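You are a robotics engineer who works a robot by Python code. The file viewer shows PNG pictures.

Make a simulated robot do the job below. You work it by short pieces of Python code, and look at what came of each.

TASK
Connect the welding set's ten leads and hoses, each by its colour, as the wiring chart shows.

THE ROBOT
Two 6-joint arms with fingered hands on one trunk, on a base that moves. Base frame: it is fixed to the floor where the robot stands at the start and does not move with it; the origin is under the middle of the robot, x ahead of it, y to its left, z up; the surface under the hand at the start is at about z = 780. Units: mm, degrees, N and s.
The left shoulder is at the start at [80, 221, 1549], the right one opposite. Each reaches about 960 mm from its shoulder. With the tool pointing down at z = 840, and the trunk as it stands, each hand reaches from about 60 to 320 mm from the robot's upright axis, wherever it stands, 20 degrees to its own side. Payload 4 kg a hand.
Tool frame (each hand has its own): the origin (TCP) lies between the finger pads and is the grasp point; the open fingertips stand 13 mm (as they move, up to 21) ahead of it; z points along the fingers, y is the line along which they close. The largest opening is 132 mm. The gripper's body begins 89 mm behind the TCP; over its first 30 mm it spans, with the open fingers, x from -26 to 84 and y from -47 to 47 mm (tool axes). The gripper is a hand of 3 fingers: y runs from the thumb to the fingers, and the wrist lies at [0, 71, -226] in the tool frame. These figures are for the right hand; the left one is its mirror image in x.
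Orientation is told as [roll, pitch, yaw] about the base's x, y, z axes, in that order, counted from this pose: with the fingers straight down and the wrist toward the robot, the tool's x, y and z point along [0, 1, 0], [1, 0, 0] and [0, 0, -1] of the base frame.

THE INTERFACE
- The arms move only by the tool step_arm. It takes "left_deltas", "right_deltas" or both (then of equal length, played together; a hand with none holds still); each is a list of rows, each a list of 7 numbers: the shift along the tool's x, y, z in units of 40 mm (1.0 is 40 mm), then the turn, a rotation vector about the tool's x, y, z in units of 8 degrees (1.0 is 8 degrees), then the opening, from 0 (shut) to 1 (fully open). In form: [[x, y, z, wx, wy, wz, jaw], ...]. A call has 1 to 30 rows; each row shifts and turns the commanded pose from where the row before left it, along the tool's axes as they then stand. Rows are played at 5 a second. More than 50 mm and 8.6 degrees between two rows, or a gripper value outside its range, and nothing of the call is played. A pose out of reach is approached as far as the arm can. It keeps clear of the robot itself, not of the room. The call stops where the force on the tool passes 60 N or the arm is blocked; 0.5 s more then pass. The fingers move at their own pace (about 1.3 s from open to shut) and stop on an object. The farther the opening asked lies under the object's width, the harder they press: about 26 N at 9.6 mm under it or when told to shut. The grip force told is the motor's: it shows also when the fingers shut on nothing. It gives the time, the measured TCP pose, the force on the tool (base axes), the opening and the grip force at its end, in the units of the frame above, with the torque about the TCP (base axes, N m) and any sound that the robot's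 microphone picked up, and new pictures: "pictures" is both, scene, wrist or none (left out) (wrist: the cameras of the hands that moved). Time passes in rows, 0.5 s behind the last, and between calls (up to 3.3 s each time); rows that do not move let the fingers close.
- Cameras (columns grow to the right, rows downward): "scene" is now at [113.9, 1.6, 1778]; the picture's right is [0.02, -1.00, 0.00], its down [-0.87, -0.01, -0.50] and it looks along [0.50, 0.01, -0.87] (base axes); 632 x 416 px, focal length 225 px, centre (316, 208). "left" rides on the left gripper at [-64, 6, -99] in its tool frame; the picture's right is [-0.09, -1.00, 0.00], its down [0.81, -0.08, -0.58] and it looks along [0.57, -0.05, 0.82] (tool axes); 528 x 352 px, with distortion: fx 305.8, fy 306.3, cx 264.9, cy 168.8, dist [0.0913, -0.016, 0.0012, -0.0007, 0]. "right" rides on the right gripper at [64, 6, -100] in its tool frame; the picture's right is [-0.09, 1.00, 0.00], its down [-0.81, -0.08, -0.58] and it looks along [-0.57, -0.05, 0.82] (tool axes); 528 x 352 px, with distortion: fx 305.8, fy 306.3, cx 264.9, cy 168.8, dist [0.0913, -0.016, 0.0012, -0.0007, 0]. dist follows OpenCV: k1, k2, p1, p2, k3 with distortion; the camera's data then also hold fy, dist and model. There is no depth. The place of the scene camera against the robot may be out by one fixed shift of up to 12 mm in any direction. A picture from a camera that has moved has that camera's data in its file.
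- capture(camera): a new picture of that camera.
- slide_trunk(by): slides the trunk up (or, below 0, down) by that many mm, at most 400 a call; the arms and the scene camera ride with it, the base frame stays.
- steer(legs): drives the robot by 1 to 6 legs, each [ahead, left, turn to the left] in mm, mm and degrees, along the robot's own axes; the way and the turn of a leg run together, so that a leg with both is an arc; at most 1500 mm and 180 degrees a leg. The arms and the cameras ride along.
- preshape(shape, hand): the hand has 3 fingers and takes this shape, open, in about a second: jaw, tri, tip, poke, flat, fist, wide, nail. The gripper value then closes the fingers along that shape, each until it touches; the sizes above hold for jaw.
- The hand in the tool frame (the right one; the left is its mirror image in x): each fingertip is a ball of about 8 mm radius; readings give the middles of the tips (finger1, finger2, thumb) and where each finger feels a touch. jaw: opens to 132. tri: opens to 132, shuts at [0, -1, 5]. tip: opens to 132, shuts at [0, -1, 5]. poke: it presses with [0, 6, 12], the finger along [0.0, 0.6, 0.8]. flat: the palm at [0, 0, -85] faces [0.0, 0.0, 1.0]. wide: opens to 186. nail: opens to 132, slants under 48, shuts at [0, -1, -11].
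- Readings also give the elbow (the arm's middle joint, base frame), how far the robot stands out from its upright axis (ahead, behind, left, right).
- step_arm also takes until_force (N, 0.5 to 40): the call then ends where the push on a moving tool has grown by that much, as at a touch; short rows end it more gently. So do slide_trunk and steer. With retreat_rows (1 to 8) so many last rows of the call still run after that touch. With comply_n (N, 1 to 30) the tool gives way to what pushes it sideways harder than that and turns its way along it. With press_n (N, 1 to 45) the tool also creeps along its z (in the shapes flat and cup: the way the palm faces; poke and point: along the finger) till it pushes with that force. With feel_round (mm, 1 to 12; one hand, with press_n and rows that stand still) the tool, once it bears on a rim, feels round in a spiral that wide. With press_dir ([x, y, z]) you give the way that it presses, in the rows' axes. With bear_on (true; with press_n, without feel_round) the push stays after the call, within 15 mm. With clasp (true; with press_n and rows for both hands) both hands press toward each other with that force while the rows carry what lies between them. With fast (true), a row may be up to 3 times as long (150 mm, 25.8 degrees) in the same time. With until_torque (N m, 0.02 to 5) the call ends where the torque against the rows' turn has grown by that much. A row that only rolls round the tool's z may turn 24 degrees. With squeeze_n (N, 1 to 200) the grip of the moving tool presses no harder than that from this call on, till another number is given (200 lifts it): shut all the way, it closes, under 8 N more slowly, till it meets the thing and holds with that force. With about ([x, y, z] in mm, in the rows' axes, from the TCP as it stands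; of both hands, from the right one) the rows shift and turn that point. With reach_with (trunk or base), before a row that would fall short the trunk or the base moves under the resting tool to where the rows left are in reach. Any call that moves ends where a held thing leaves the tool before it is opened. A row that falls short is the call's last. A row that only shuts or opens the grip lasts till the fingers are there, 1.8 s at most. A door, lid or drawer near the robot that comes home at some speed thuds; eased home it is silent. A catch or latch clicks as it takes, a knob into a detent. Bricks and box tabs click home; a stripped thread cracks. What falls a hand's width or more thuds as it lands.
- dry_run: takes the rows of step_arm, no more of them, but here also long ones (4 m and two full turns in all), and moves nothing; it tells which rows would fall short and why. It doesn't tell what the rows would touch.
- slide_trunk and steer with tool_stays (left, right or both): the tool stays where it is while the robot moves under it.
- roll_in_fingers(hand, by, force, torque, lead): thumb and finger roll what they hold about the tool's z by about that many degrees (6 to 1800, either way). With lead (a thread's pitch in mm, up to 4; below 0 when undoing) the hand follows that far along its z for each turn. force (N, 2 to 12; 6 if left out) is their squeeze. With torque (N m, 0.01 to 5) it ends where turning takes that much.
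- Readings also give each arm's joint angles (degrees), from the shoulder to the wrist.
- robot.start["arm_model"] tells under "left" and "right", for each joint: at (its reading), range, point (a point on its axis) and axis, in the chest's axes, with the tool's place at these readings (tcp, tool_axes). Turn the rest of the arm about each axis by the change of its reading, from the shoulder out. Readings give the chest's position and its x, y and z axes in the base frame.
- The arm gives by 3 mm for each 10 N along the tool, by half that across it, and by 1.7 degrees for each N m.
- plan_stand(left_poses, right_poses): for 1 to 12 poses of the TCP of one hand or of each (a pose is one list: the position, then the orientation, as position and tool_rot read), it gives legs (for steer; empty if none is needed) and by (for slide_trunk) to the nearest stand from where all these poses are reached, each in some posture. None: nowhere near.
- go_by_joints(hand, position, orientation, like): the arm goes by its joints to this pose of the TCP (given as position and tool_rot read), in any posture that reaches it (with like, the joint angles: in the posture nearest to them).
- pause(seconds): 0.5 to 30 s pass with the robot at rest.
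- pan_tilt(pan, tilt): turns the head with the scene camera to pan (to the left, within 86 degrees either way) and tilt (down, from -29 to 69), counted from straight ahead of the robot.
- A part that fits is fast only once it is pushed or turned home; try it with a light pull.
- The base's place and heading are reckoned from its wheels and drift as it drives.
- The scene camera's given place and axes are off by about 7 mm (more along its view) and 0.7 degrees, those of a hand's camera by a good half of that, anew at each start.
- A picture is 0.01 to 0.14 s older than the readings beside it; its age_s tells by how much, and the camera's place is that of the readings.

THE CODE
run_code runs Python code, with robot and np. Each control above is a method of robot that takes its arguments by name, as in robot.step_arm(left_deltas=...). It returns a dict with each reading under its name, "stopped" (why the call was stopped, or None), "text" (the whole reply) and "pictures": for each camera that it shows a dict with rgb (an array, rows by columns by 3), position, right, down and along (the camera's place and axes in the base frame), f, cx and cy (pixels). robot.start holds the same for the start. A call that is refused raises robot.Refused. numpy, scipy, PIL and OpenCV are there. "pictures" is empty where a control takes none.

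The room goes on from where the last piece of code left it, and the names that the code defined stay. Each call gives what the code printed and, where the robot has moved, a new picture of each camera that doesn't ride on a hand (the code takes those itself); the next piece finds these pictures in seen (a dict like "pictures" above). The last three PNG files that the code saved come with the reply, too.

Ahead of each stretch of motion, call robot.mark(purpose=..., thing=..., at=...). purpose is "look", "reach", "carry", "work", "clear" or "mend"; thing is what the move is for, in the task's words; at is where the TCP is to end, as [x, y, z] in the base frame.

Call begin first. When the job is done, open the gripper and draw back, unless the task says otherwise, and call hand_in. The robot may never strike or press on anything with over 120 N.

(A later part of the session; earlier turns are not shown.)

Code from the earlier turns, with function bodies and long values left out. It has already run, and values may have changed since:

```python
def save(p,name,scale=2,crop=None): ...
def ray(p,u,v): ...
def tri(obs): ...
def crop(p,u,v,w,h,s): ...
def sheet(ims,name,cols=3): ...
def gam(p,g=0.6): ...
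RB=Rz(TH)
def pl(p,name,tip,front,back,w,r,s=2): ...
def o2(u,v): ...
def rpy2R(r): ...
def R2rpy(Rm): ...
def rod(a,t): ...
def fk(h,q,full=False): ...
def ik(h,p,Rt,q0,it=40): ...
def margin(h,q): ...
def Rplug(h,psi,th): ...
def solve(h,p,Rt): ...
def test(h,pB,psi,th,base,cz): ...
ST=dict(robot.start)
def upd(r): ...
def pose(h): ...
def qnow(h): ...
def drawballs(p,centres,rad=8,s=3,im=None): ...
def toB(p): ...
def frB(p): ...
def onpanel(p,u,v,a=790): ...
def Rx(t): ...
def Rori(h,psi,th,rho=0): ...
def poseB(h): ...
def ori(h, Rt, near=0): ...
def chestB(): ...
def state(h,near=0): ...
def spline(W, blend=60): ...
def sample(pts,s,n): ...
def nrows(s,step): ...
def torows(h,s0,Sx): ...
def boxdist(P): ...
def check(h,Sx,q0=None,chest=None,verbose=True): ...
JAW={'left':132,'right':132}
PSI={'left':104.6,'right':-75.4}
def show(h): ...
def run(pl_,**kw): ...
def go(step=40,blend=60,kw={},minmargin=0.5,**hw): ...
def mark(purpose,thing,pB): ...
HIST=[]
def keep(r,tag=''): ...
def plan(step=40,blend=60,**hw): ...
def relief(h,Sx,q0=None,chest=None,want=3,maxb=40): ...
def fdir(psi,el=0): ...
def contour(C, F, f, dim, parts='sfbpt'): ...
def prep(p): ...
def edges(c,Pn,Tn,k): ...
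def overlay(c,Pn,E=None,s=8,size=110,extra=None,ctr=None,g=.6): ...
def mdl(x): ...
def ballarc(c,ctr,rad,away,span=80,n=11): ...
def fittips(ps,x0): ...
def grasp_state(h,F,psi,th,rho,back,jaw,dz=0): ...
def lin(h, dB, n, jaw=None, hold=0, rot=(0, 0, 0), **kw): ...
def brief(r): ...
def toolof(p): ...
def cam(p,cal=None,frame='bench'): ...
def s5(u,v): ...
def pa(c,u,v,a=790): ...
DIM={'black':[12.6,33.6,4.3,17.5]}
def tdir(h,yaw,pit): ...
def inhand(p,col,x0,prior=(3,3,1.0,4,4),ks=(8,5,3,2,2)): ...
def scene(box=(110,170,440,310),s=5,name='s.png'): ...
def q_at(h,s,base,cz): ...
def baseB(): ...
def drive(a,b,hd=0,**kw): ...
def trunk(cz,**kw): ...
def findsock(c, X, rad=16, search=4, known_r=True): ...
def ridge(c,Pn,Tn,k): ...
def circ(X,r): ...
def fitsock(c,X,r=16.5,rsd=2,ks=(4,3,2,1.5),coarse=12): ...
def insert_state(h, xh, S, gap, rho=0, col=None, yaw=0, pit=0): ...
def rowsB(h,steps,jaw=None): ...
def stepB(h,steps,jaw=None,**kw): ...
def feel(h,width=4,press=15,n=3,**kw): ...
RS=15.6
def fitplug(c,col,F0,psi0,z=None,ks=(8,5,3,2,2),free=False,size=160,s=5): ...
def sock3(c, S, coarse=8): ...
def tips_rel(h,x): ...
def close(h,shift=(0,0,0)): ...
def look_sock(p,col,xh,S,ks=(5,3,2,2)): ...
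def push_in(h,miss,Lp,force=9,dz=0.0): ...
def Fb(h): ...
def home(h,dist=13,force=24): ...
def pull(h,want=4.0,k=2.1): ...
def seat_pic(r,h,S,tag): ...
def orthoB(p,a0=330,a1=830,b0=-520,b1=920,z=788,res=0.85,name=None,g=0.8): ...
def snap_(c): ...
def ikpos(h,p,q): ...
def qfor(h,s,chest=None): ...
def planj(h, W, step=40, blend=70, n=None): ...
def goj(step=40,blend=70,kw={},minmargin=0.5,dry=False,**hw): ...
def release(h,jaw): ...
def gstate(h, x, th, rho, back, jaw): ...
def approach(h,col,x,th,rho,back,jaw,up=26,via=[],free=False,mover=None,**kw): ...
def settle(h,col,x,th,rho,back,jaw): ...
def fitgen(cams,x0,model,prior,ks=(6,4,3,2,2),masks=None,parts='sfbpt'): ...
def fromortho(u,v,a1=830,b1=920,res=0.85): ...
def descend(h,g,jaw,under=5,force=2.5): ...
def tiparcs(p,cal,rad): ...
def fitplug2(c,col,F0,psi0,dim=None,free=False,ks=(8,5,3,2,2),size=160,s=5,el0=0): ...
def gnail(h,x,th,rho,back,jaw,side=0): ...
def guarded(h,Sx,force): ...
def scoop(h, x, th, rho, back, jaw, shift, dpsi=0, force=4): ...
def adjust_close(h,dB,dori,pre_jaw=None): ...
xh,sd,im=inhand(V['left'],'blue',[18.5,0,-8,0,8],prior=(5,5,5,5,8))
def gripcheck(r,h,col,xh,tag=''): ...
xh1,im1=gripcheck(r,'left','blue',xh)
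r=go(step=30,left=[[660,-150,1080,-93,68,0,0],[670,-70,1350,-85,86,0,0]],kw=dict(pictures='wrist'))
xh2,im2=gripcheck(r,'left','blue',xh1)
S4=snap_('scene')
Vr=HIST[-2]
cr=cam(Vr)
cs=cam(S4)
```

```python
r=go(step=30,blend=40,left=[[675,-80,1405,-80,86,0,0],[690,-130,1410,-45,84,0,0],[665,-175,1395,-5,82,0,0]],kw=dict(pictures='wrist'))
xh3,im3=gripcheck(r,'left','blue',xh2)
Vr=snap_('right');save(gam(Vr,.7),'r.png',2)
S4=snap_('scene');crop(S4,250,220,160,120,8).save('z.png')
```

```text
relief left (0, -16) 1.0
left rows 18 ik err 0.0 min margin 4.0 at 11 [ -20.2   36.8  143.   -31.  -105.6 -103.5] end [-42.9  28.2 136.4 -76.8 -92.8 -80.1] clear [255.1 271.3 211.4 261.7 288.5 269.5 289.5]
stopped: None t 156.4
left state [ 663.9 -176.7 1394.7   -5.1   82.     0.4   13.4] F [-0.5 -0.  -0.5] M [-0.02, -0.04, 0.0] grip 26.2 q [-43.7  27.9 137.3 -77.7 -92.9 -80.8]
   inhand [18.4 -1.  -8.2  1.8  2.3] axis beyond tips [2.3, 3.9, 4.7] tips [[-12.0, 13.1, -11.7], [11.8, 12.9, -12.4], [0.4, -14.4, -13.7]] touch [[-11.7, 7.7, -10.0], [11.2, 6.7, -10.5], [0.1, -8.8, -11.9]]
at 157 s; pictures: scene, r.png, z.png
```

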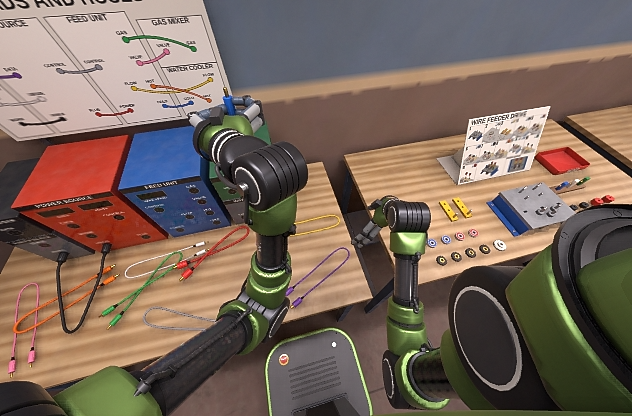

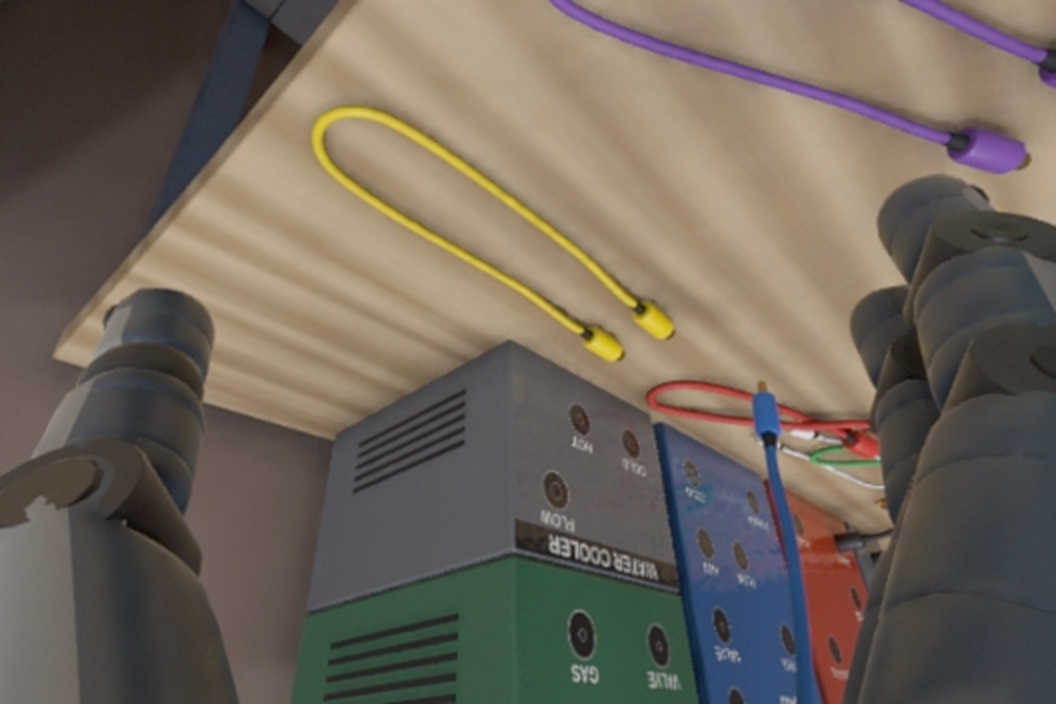

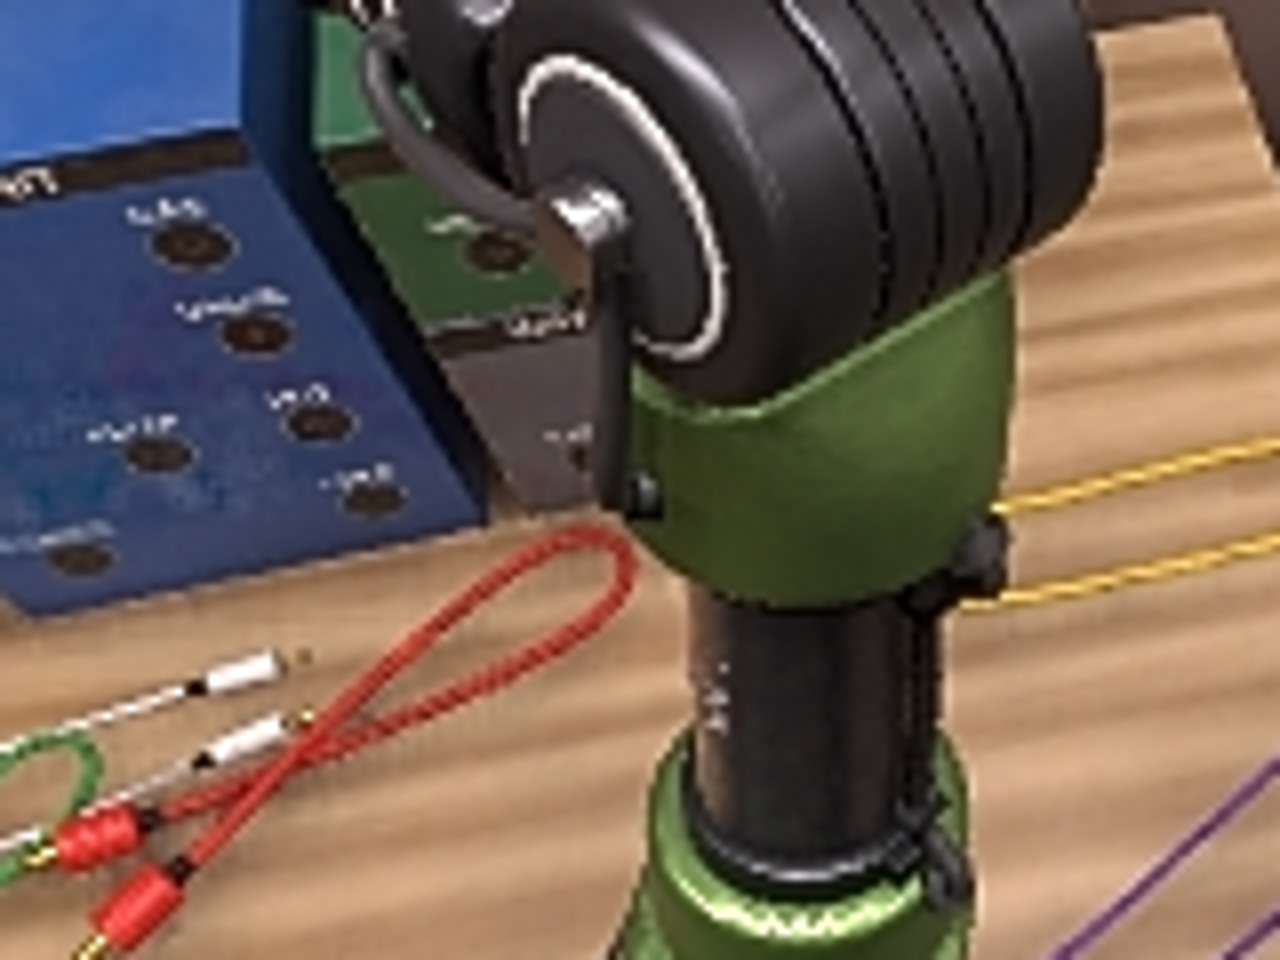

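```python
def hangpos(p,u,v,wpx,dia):
    c=cam(p);o,d=ray(c,u,v);return o+d*(dia*306/wpx)/(d@c['along'])
print(hangpos(Vr,765/2,413/2,12,17.2),hangpos(Vr,765/2,413/2,12.7,17.2))
r=go(step=30,left=[[680,-165,1320,-4,78,0,0],[625,-120,1150,-3,52,0,0],[665,-40,985,0,26,0,0]],kw=dict(pictures='wrist'))
xh4,im4=gripcheck(r,'left','blue',xh2)
sheet([im3,im4],'z.png',2)
Vr=snap_('right');save(gam(Vr,.7),'r.png',2);save(gam(HIST[-2],.7),'l.png',2)
```

```text
[ 624.7 -150.7  883.6] [ 616.6 -173.2  893.8]
left rows 17 ik err 0.0 min margin 9.7 at 10 [ -31.3    4.1  132.5  -59.4 -105.3  -77.2] end [ -16.9    6.3  113.4  -46.9 -103.   -81.8] clear [142.6 161.6 203.6 105.  188.5 380.9 330.9]
stopped: None t 161.4
left state [663.8 -42.8 983.2   0.4  25.9  -0.1  13.4] F [ 0.9 -0.2 -0.3] M [-0.01, -0.04, -0.03] grip 26.0 q [ -17.3    5.8  114.2  -47.1 -103.7  -81.4]
   inhand [ 16.4  -1.7 -10.3   0.4   3.3] axis beyond tips [-0.3, 1.7, 2.4] tips [[-12.0, 13.1, -11.7], [11.5, 11.9, -12.3], [0.4, -14.4, -13.7]] touch [[-11.6, 8.0, -9.8], [11.4, 7.2, -10.0], [0.0, -9.4, -11.5]]
at 161 s; pictures: scene, z.png, r.png, l.png
```

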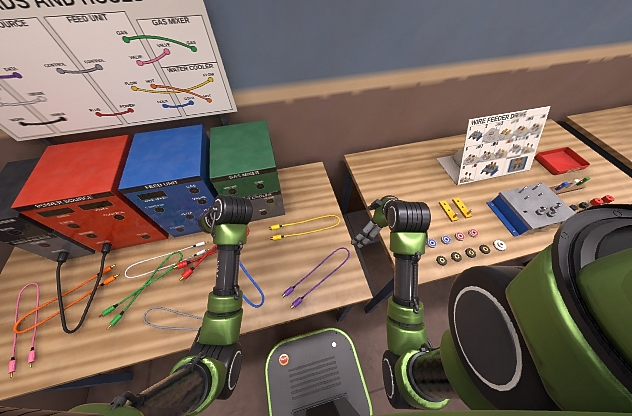

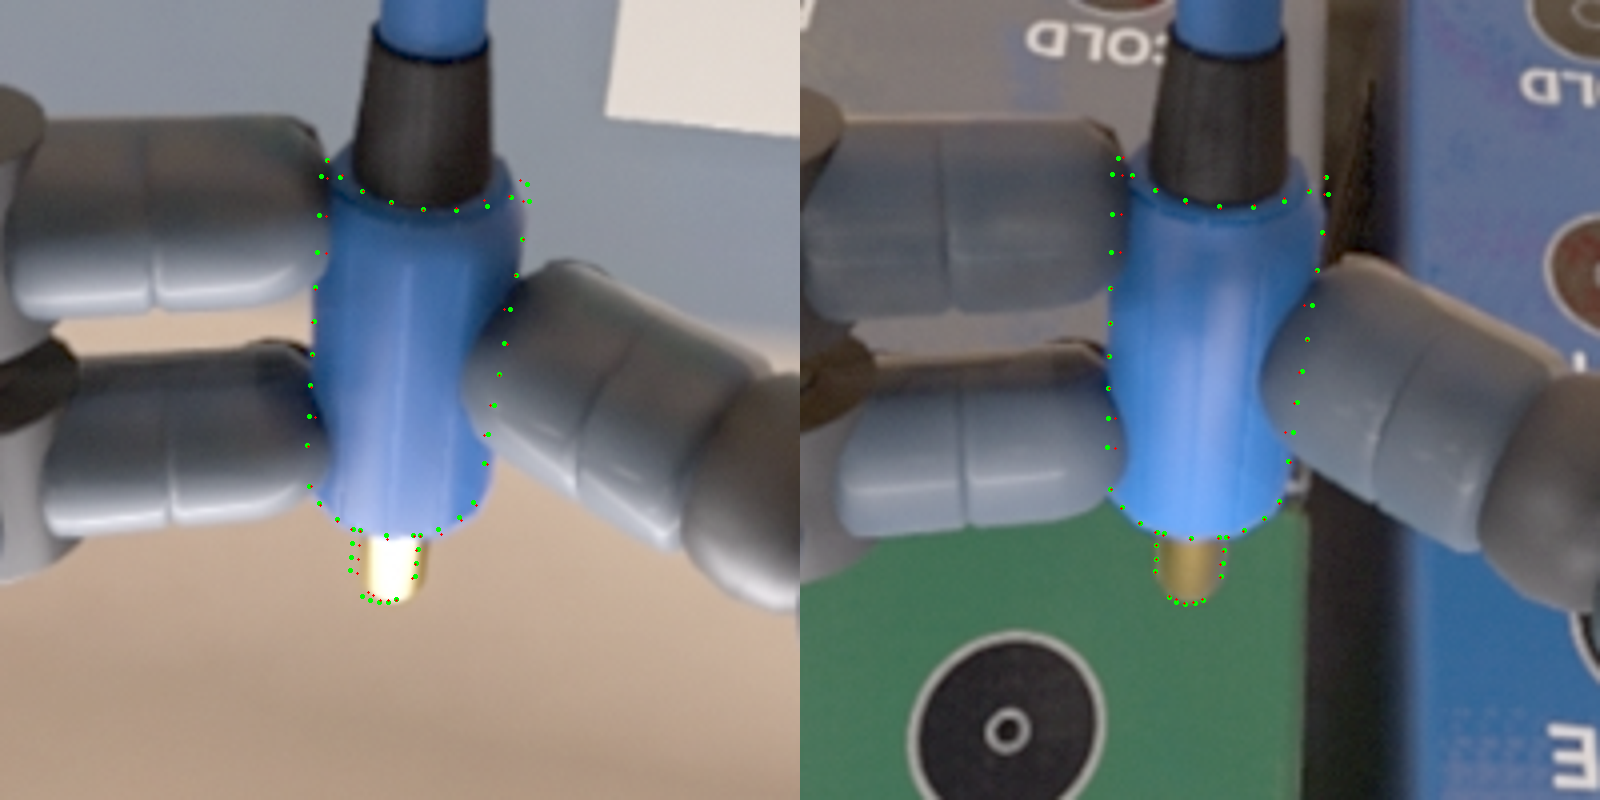

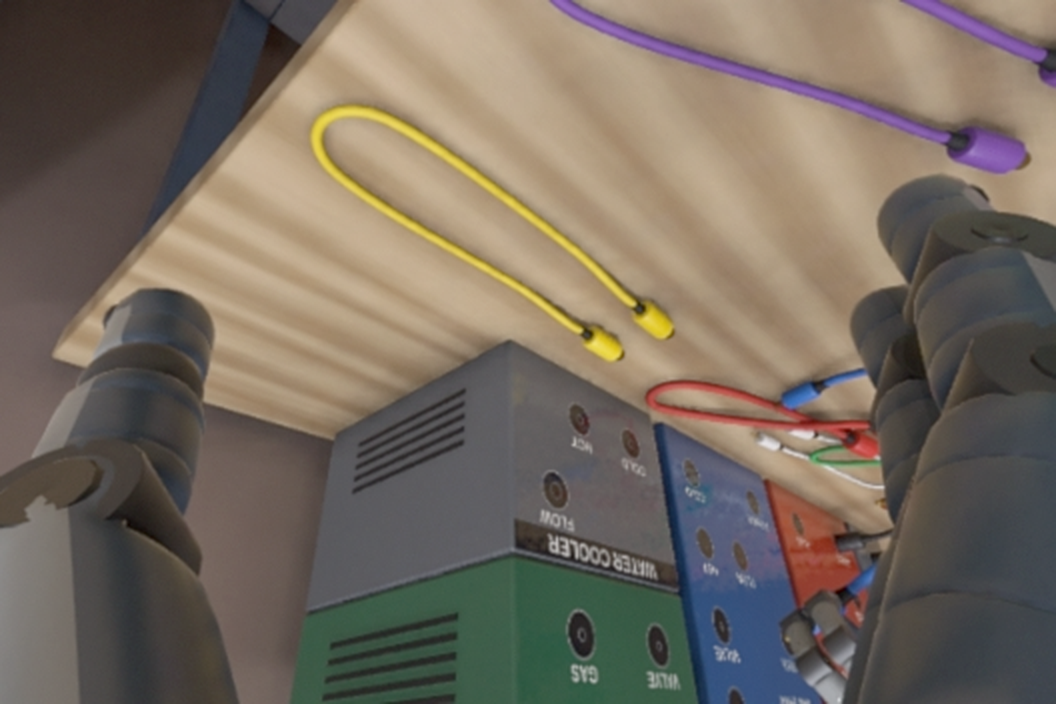

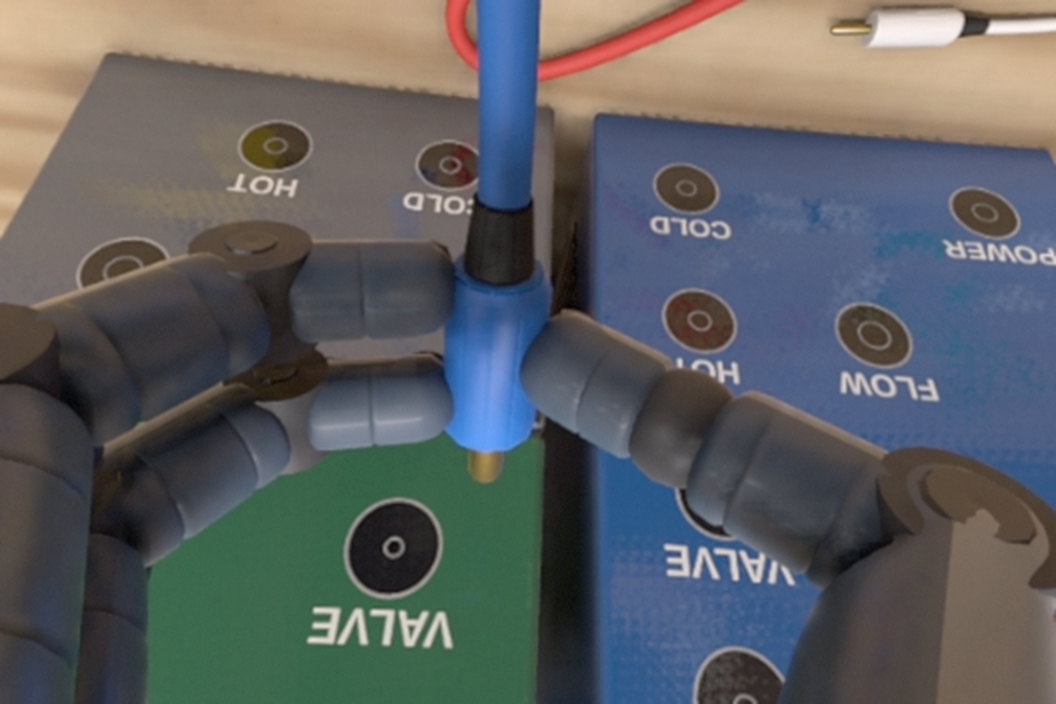

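```python
cl=cam(HIST[-2]);est={}
for n,uv in dict(cHOT=(275,146),cCOLD=(452,165),fCOLD=(686,188),POWER=(984,212),fHOT=(700,320),fFLOW=(873,336),gVALVE=(393,548)).items():
    X3,gd,X,rr,ob=sock3(cl,pa(cl,uv[0]/2,uv[1]/2,784),3);est[n]=X3;print(n,X3,round(gd,2),X)
xh=np.array([18.6,-1.6,-8.3,0.5,3.0])
Sx=np.array([784,est['cCOLD'][1],831.]);Sx[0]=np.median([v[0] for v in est.values()]);print(Sx)
xe=xh.copy();xe[4]=7
s=insert_state('left',xe,Sx,40,rho=0);print(s)
r=go(step=30,left=[s],kw=dict(pictures='wrist',squeeze_n=13))
print(ST['stands out'],baseB(),'extent past TCP',ST['stands out'][0]+baseB()[0]-state('left')[0])
V=keep(r,'pre cCOLD');print(r.get('left_touch'),ST['left_fingertips'])
xh5,X3,tip,f=look_sock(V['left'],'blue',xh,Sx)
```

```text
cHOT [ 782.3 -147.1  831.2] 1.0 [ 784.  -148.   829.5]
cCOLD [782.9 -67.8 830.6] 0.85 [784.  -68.  829.5]
fCOLD [782.4  46.5 831.2] 1.0 [784.   47.1 829.6]
POWER [782.3 190.8 831.3] 1.0 [784.  192.6 829.7]
fHOT [782.7  46.6 905.4] 1.0 [784.   47.2 904.6]
fFLOW [783.1 121.7 905.2] 1.0 [784.  122.3 904.7]
gVALVE [ 784.3  -68.  1004.7] 1.0 [ 784.   -68.  1004.7]
[782.7 -67.8 831. ]
[725.3 -69.6 820.5   0.5   7.    0.    0. ]
left rows 8 ik err 0.0 min margin 11.9 at 0 [ -17.1    6.8  111.5  -46.7 -103.1  -80.8] end [-15.8  24.5  63.4 -40.1 -93.6 -71.9] clear [ 44.3  44.6 116.   44.7  36.6 349.4 210.5]
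stopped: None t 163.4
left state [725.  -69.2 822.4   0.5   7.3  -0.2  13.5] F [ 0.6  0.5 -0.5] M [0.01, -0.03, 0.0] grip 12.8 q [-15.9  23.1  66.3 -40.  -94.4 -72.4]
[639.0, 290.0, 309.0, 369.0] [ 113.1 -215.6    0.2] extent past TCP 27.134857852976893
[[-11.8, 7.6, -9.9], [11.2, 7.2, -10.0], [0.7, -8.5, -11.0]] [[-11.8, 12.7, -12.0], [11.5, 11.9, -12.3], [-0.2, -15.5, -12.6]]
inhand [18.7 -2.2 -7.8 -0.6  0.5] | socket [782.7 -67.4 832.3] by size [784.5 -67.4 831.2] good 0.92 | tip [758.6 -66.3 834.3] dir [1.1 6.7] | miss [24.1 -1.1 -2. ] [25.9 -1.1 -3.1]
at 163 s; pictures: scene, z.png
```

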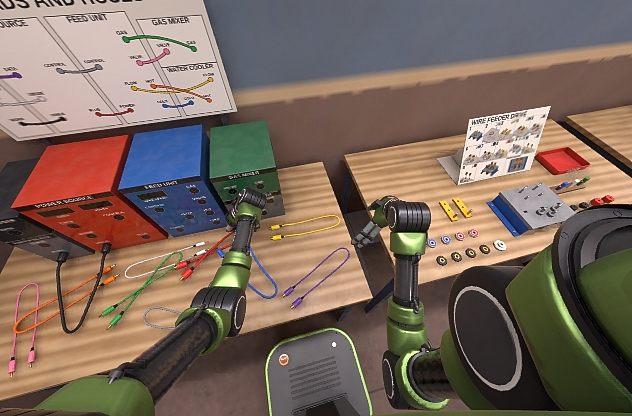

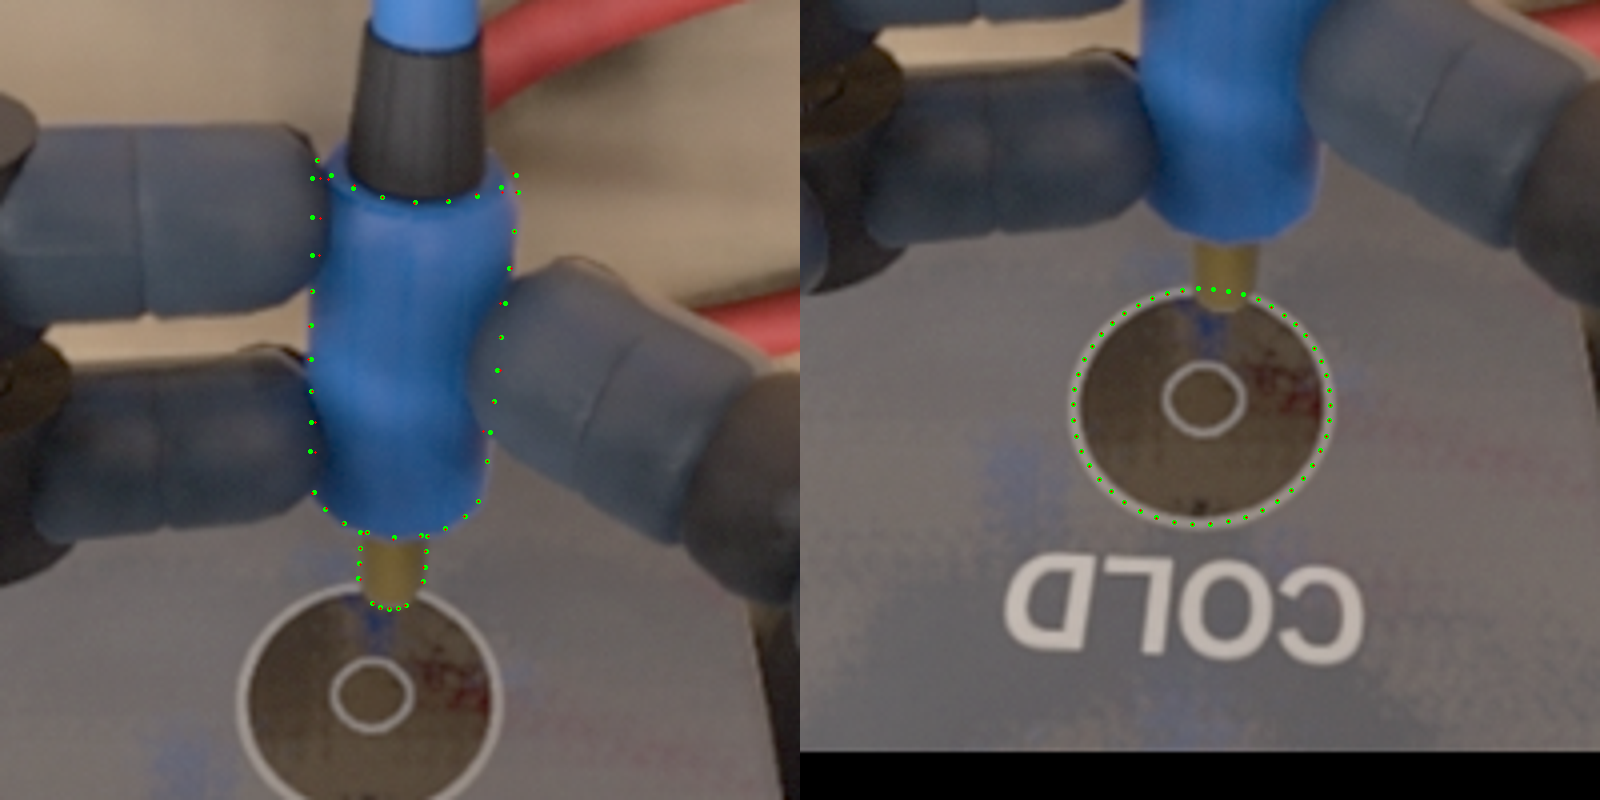

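```python
def tip_path(h,xh,Lp,targets):
    # targets: (tip position, th, psi) -> tool states that put the pin's tip there
    out=[];s=state(h,PSI[h]);loc=xh[:3]+tdir(h,xh[3],xh[4])*Lp
    for T,th,psi in targets:
        Rt=Rori(h,psi,th,s[5]);out.append(np.r_[np.array(T)-Rt@loc,psi,th,s[5],0])
    return out
def tip_now(h,xh,Lp):
    p,Rt=poseB(h);return p+Rt@(xh[:3]+tdir(h,xh[3],xh[4])*Lp)
s=state('left',0);T0=tip_now('left',xh5,16.7);m=np.array([25,-1.1,-2.6]);H=T0+m;print(T0,H)
tg=[(T0+(m-[3,0,0])*i/5,s[4]+(8.3-s[4])*i/5,s[3]-0.8*i/5) for i in range(1,6)]+[(H+[d,0,0],8.3,s[3]-.8) for d in (-1.8,-.6,.6,1.8,3,4.5,6,7.5)]
mark('work','blue lead',[765,-68,820])
r=guarded('left',tip_path('left',xh5,16.7,tg),5)
print('depth',tip_now('left',xh5,16.7)-H,ST['stands out'][0]+baseB()[0])
V=keep(r,'push cCOLD');c=cam(V['left']);X,rr,gd,ob=fitsock(c,X3,RS,coarse=6)
overlay(c,circ(X,rr)[0],ob[0],s=5,size=200,ctr=(250,200)).save('z.png')
```

```text
[759.  -66.5 834.4] [784.  -67.6 831.8]
stopped: None t 166.5
left state [755.4 -69.8 816.5  -0.3   8.   -0.3  13.7] F [-4.8  0.2 -0.4] M [-0.02, -0.11, 0.07] grip 12.8 q [-15.1  28.4  57.  -40.1 -89.7 -70.7]
   touch [[-12.7, 8.8, -9.7], [11.0, 7.2, -10.2], [0.3, -9.5, -12.3]]
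depth [ 5.3  0.  -2.9] 781.9896492159506
at 166 s; pictures: scene, z.png
```

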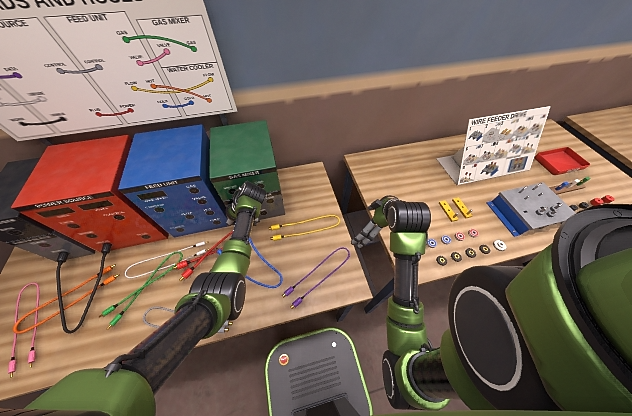

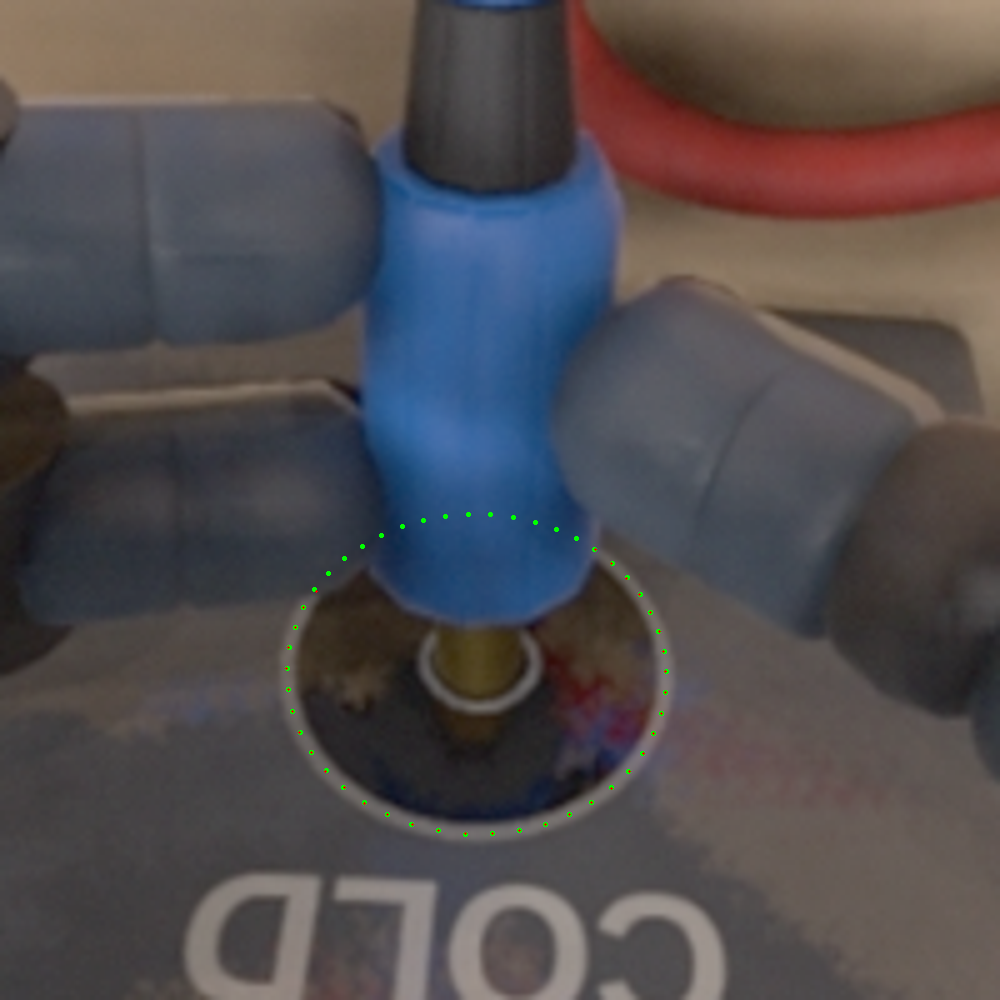

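```python
ct=cam(V['left'],frame='tool')
m_=lambda x:(x[:3],tdir('left',x[3],x[4]),DIM['blue'])
x6,sd,obs=fitgen([ct],xh5,m_,(3,3,3,4,5),(5,3,2,2),parts='sfb');print(x6,sd)
X3b,gd,X,rr,ob=sock3(c,X3);print('socket',X3b,gd,X)
tp,Rt=V['left']['_t'];tp,Rt=toB(tp),RB.T@Rt;print('face',tp+Rt@x6[:3],'dir',Rt@tdir('left',x6[3],x6[4]),'tcp',tp)
pp=HIST[-2];print(pp['tag'])
sheet([crop(gam(pp,.6),248,200,140,160,6),crop(gam(V['left'],.6),248,200,140,160,6)],'z.png',2)
save(gam(snap_('right'),.7),'r.png',2)
```

```text
[19.5 -2.5 -7.9 -2.3 -2.8] [0.8 0.1 0.6 0.3 0.9]
socket [784.9 -67.7 830. ] 0.7291666666666666 [784.5 -67.7 830.2]
face [774.3 -68.2 827.3] dir [1.  0.  0.2] tcp [756.  -70.6 816.8]
pre cCOLD
at 166 s; pictures: z.png, r.png
```

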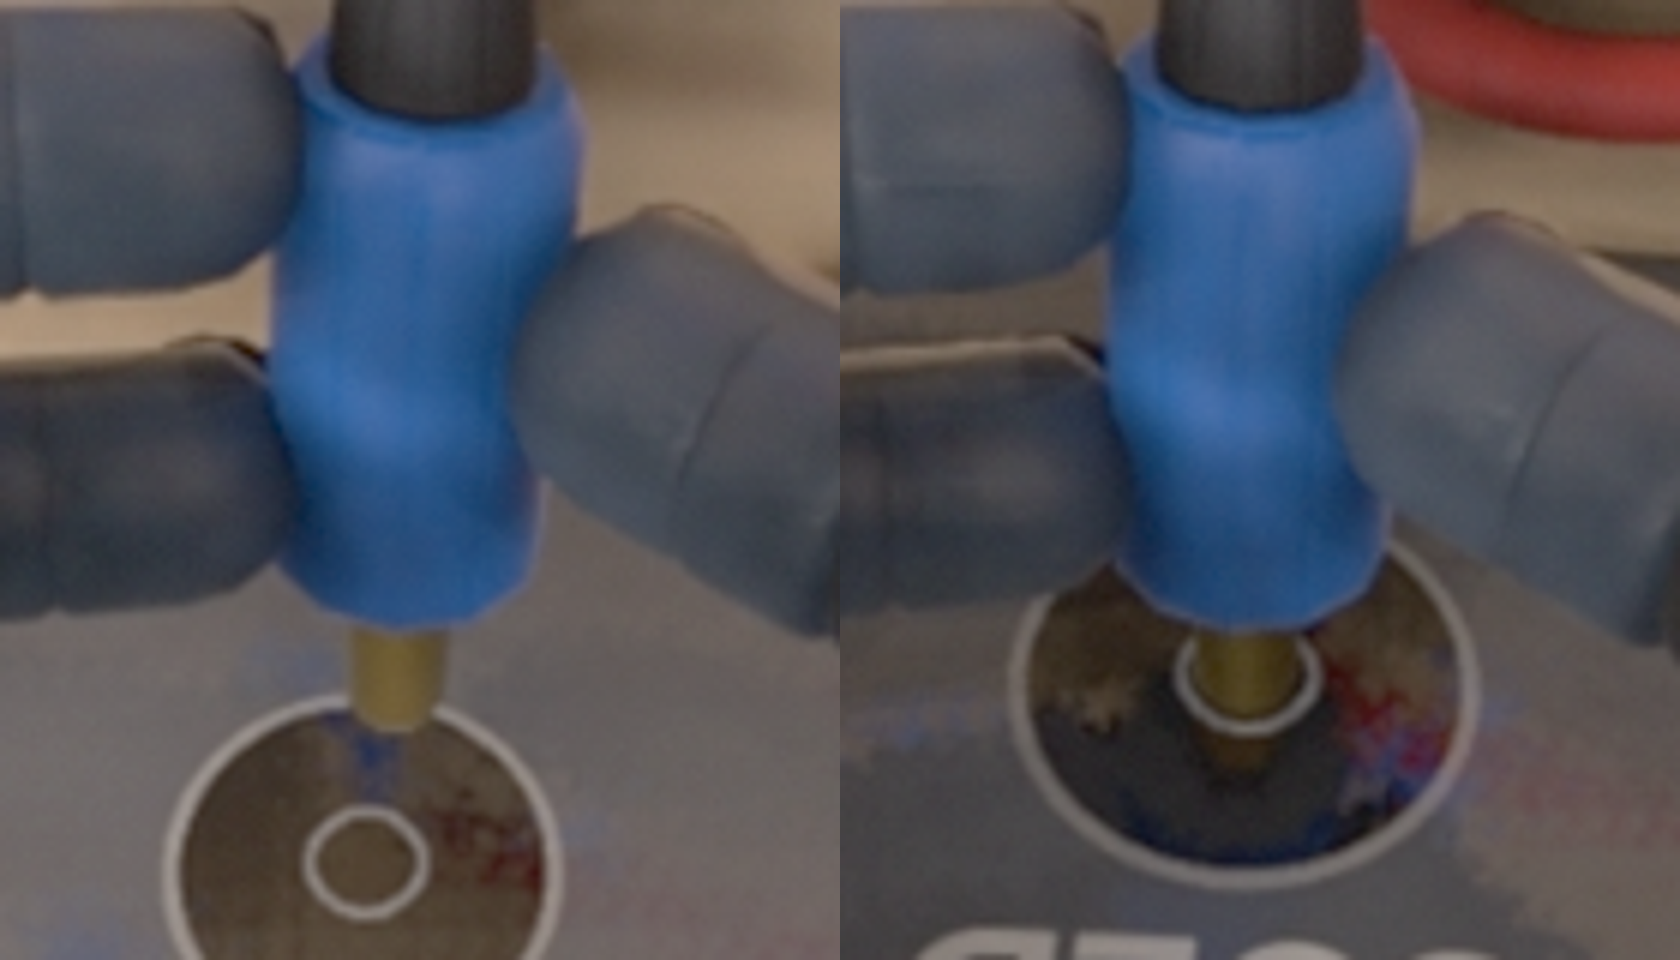

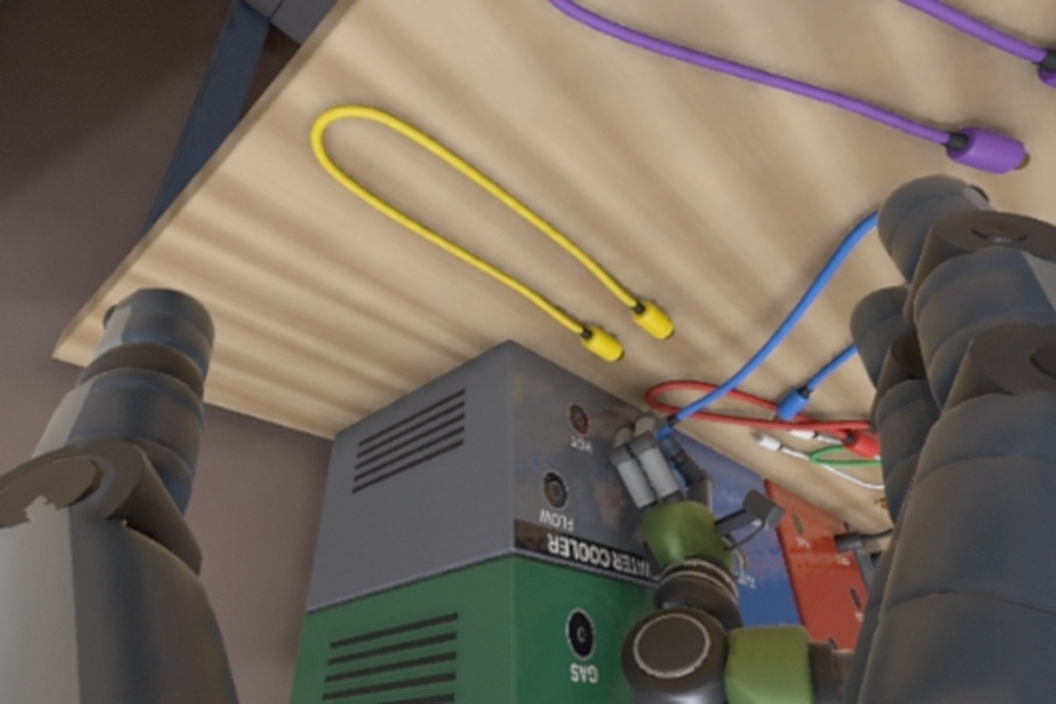

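```python
def relmove(h,steps,G=(0,0,-11.),force=None,jaw=None,**kw):
    # steps: increments [da,db,dz,dpsi,dth,drho], turning about the tool point G
    s=state(h,PSI[h]);s[6]=JAW[h];Sx=[];w=s.copy();G=np.array(G)
    for d in steps:
        R1=Rori(h,*w[3:6]);w=w.copy();w[3:6]+=d[3:6];w[:3]+=np.array(d[:3])+R1@G-Rori(h,*w[3:6])@G
        if len(d)>6: w[6]=d[6]
        Sx.append(w)
    if force: kw['until_force']=force
    kw.setdefault('pictures','wrist')
    r=upd(robot.step_arm(**{h+'_deltas':torows(h,s,Sx)},**kw));JAW[h]=Sx[-1][6]
    brief(r);show(h);print('   touch',r.get(h+'_touch'),'tips',ST[h+'_fingertips'],'front',round(ST['stands out'][0]+baseB()[0],1));return r
r=relmove('left',[[1.2,0,0.35,0,0.4,0]]*7,force=7,squeeze_n=18)
V=keep(r,'push cCOLD')
sheet([crop(gam(HIST[-3],.6),248,200,140,160,6),crop(gam(V['left'],.6),248,200,140,160,6)],'z.png',2)
```

```text
stopped: stopped in row 7 (left hand): the force on the tool changed by as much as was asked; the commanded pose now lies on the row's line, as far along as the tool got t 168.3
   stopped in row 7 (left hand): the force on the tool changed by as much as was asked; the commanded pose now lies on the row's line, as far along as the tool got
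left state [757.5 -71.2 819.3  -0.2  10.   -0.2  13. ] F [-5.   1.6 -0.1] M [-0.02, -0.08, 0.04] grip 17.8 q [-15.3  27.4  58.5 -40.6 -89.  -69.3]
   touch [[-11.6, 7.7, -10.4], [10.6, 6.8, -9.7], [0.1, -7.9, -11.6]] tips [[-12.0, 13.1, -11.3], [12.0, 12.6, -11.2], [0.5, -14.1, -14.9]] front 779.2
at 168 s; pictures: scene, z.png
```

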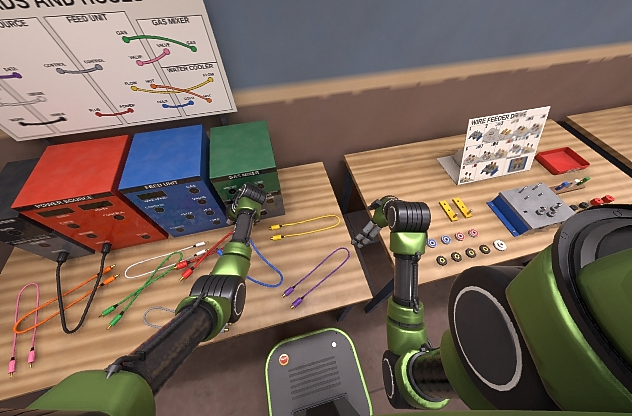

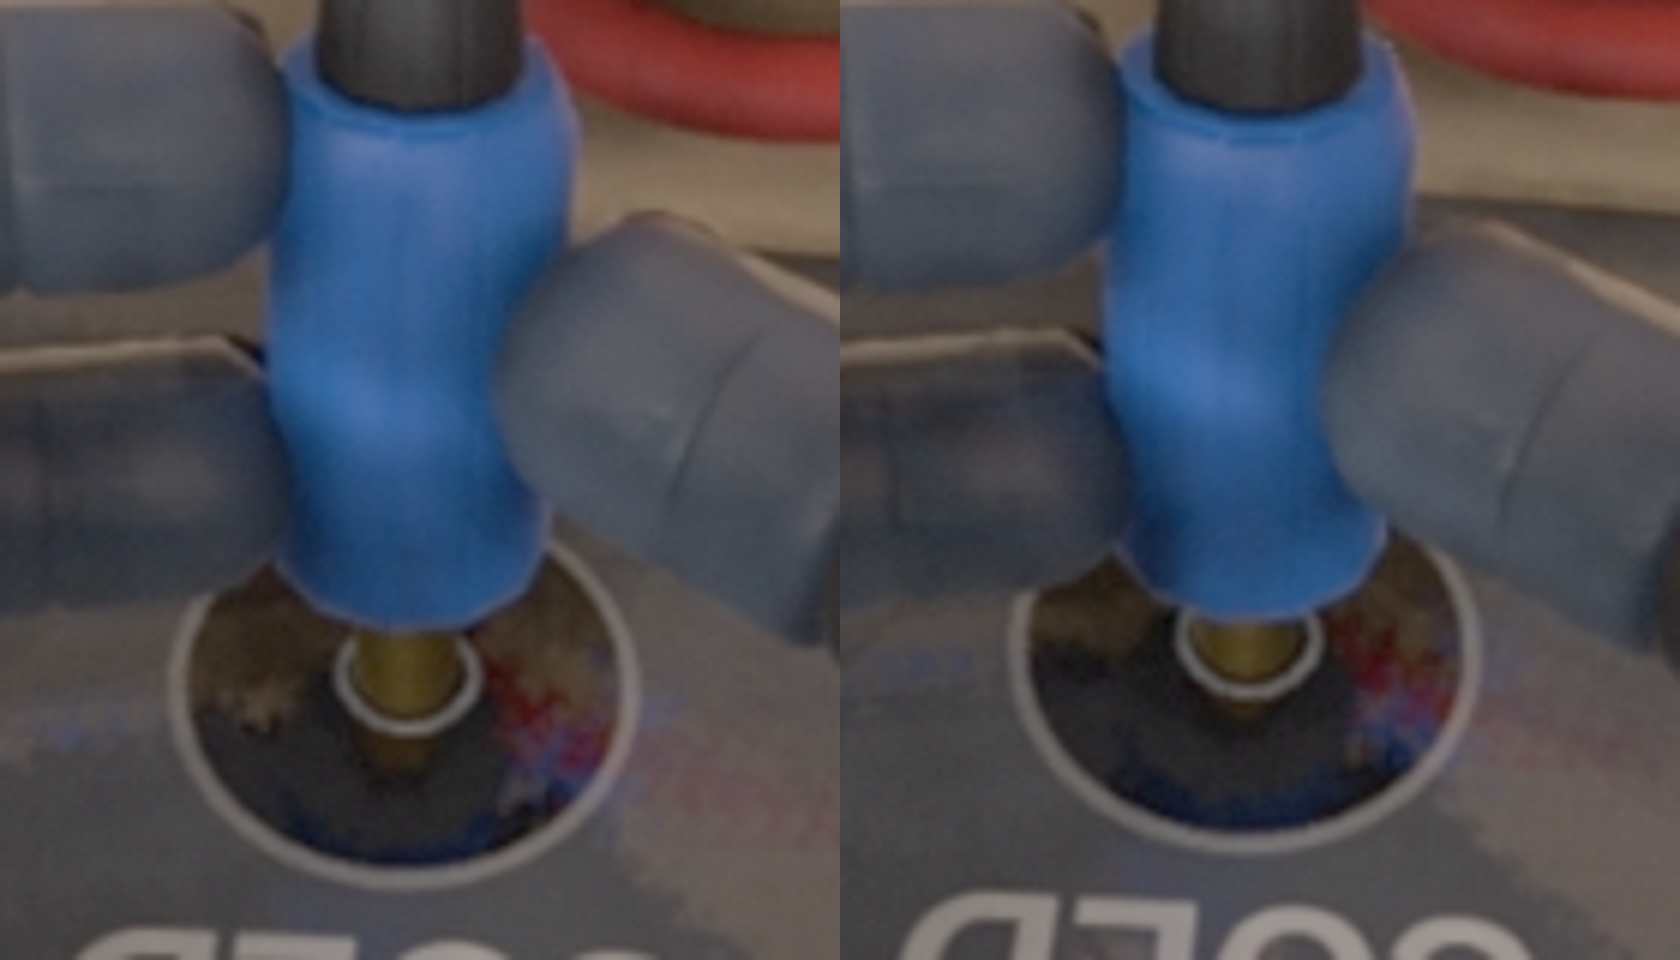

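```python
robot.mark(purpose='mend',thing='blue lead',at=[float(v) for v in frB([757,-70,816])])
r=relmove('left',[[-1.0,0.3,0,0,0,0,25]],squeeze_n=200)
V=keep(r,'open cCOLD');c=cam(V['left'])
X3b,gd,X,rr,ob=sock3(c,X3);print('socket',X3b,gd,X)
# plug with its pin through the mouth: unknown depth, tilt, yaw
def mseat(x,S,D):
    f=fdir(x[1],x[2]);return S+np.array([0,x[3],x[4]])-f*(D[3]-x[0]),f,D
xs,sd,obs=fitgen([c],[5,0,10,0,0],lambda x:mseat(x,X3b,DIM['blue']),(4,5,6,.4,.4),(8,5,3,2,2),parts='sfb');print(xs,sd)
xf,sd,obs2=fitgen([c],[*xs,1],lambda x:mseat(x,X3b,np.array(DIM['blue'])*x[5]),(4,5,6,.4,.4,.05),(3,2,2),parts='sfb');print(np.round(xf,3).tolist(),sd)
sheet([overlay(c,contour(c['position'],*mseat(xs,X3b,DIM['blue']),'sfb')[0],obs[0][0],s=5,size=180),crop(gam(V['left'],.6),248,200,150,150,6)],'z.png',2)
```

```text
stopped: None t 169.2
left state [758.1 -71.4 819.6  -0.4  10.4  -0.4  22.2] F [-0.4 -0.6 -0.5] M [0.0, -0.01, -0.02] grip 0.1 q [-15.3  27.   59.2 -40.7 -88.7 -69.5]
   touch None tips [[-12.3, 17.7, -9.8], [12.4, 16.8, -10.6], [-0.4, -19.3, -13.4]] front 780.2
socket [784.2 -68.2 831.1] 0.7916666666666666 [784.5 -68.2 830.9]
[ 6.   3.2  8.6 -0.2  0.3] [0.5 0.3 0.6 0.1 0.3]
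[5.94, 3.308, 8.238, -0.164, 0.265, 1.005] [0.6 0.3 0.6 0.1 0.4 0. ]
at 169 s; pictures: scene, z.png
```

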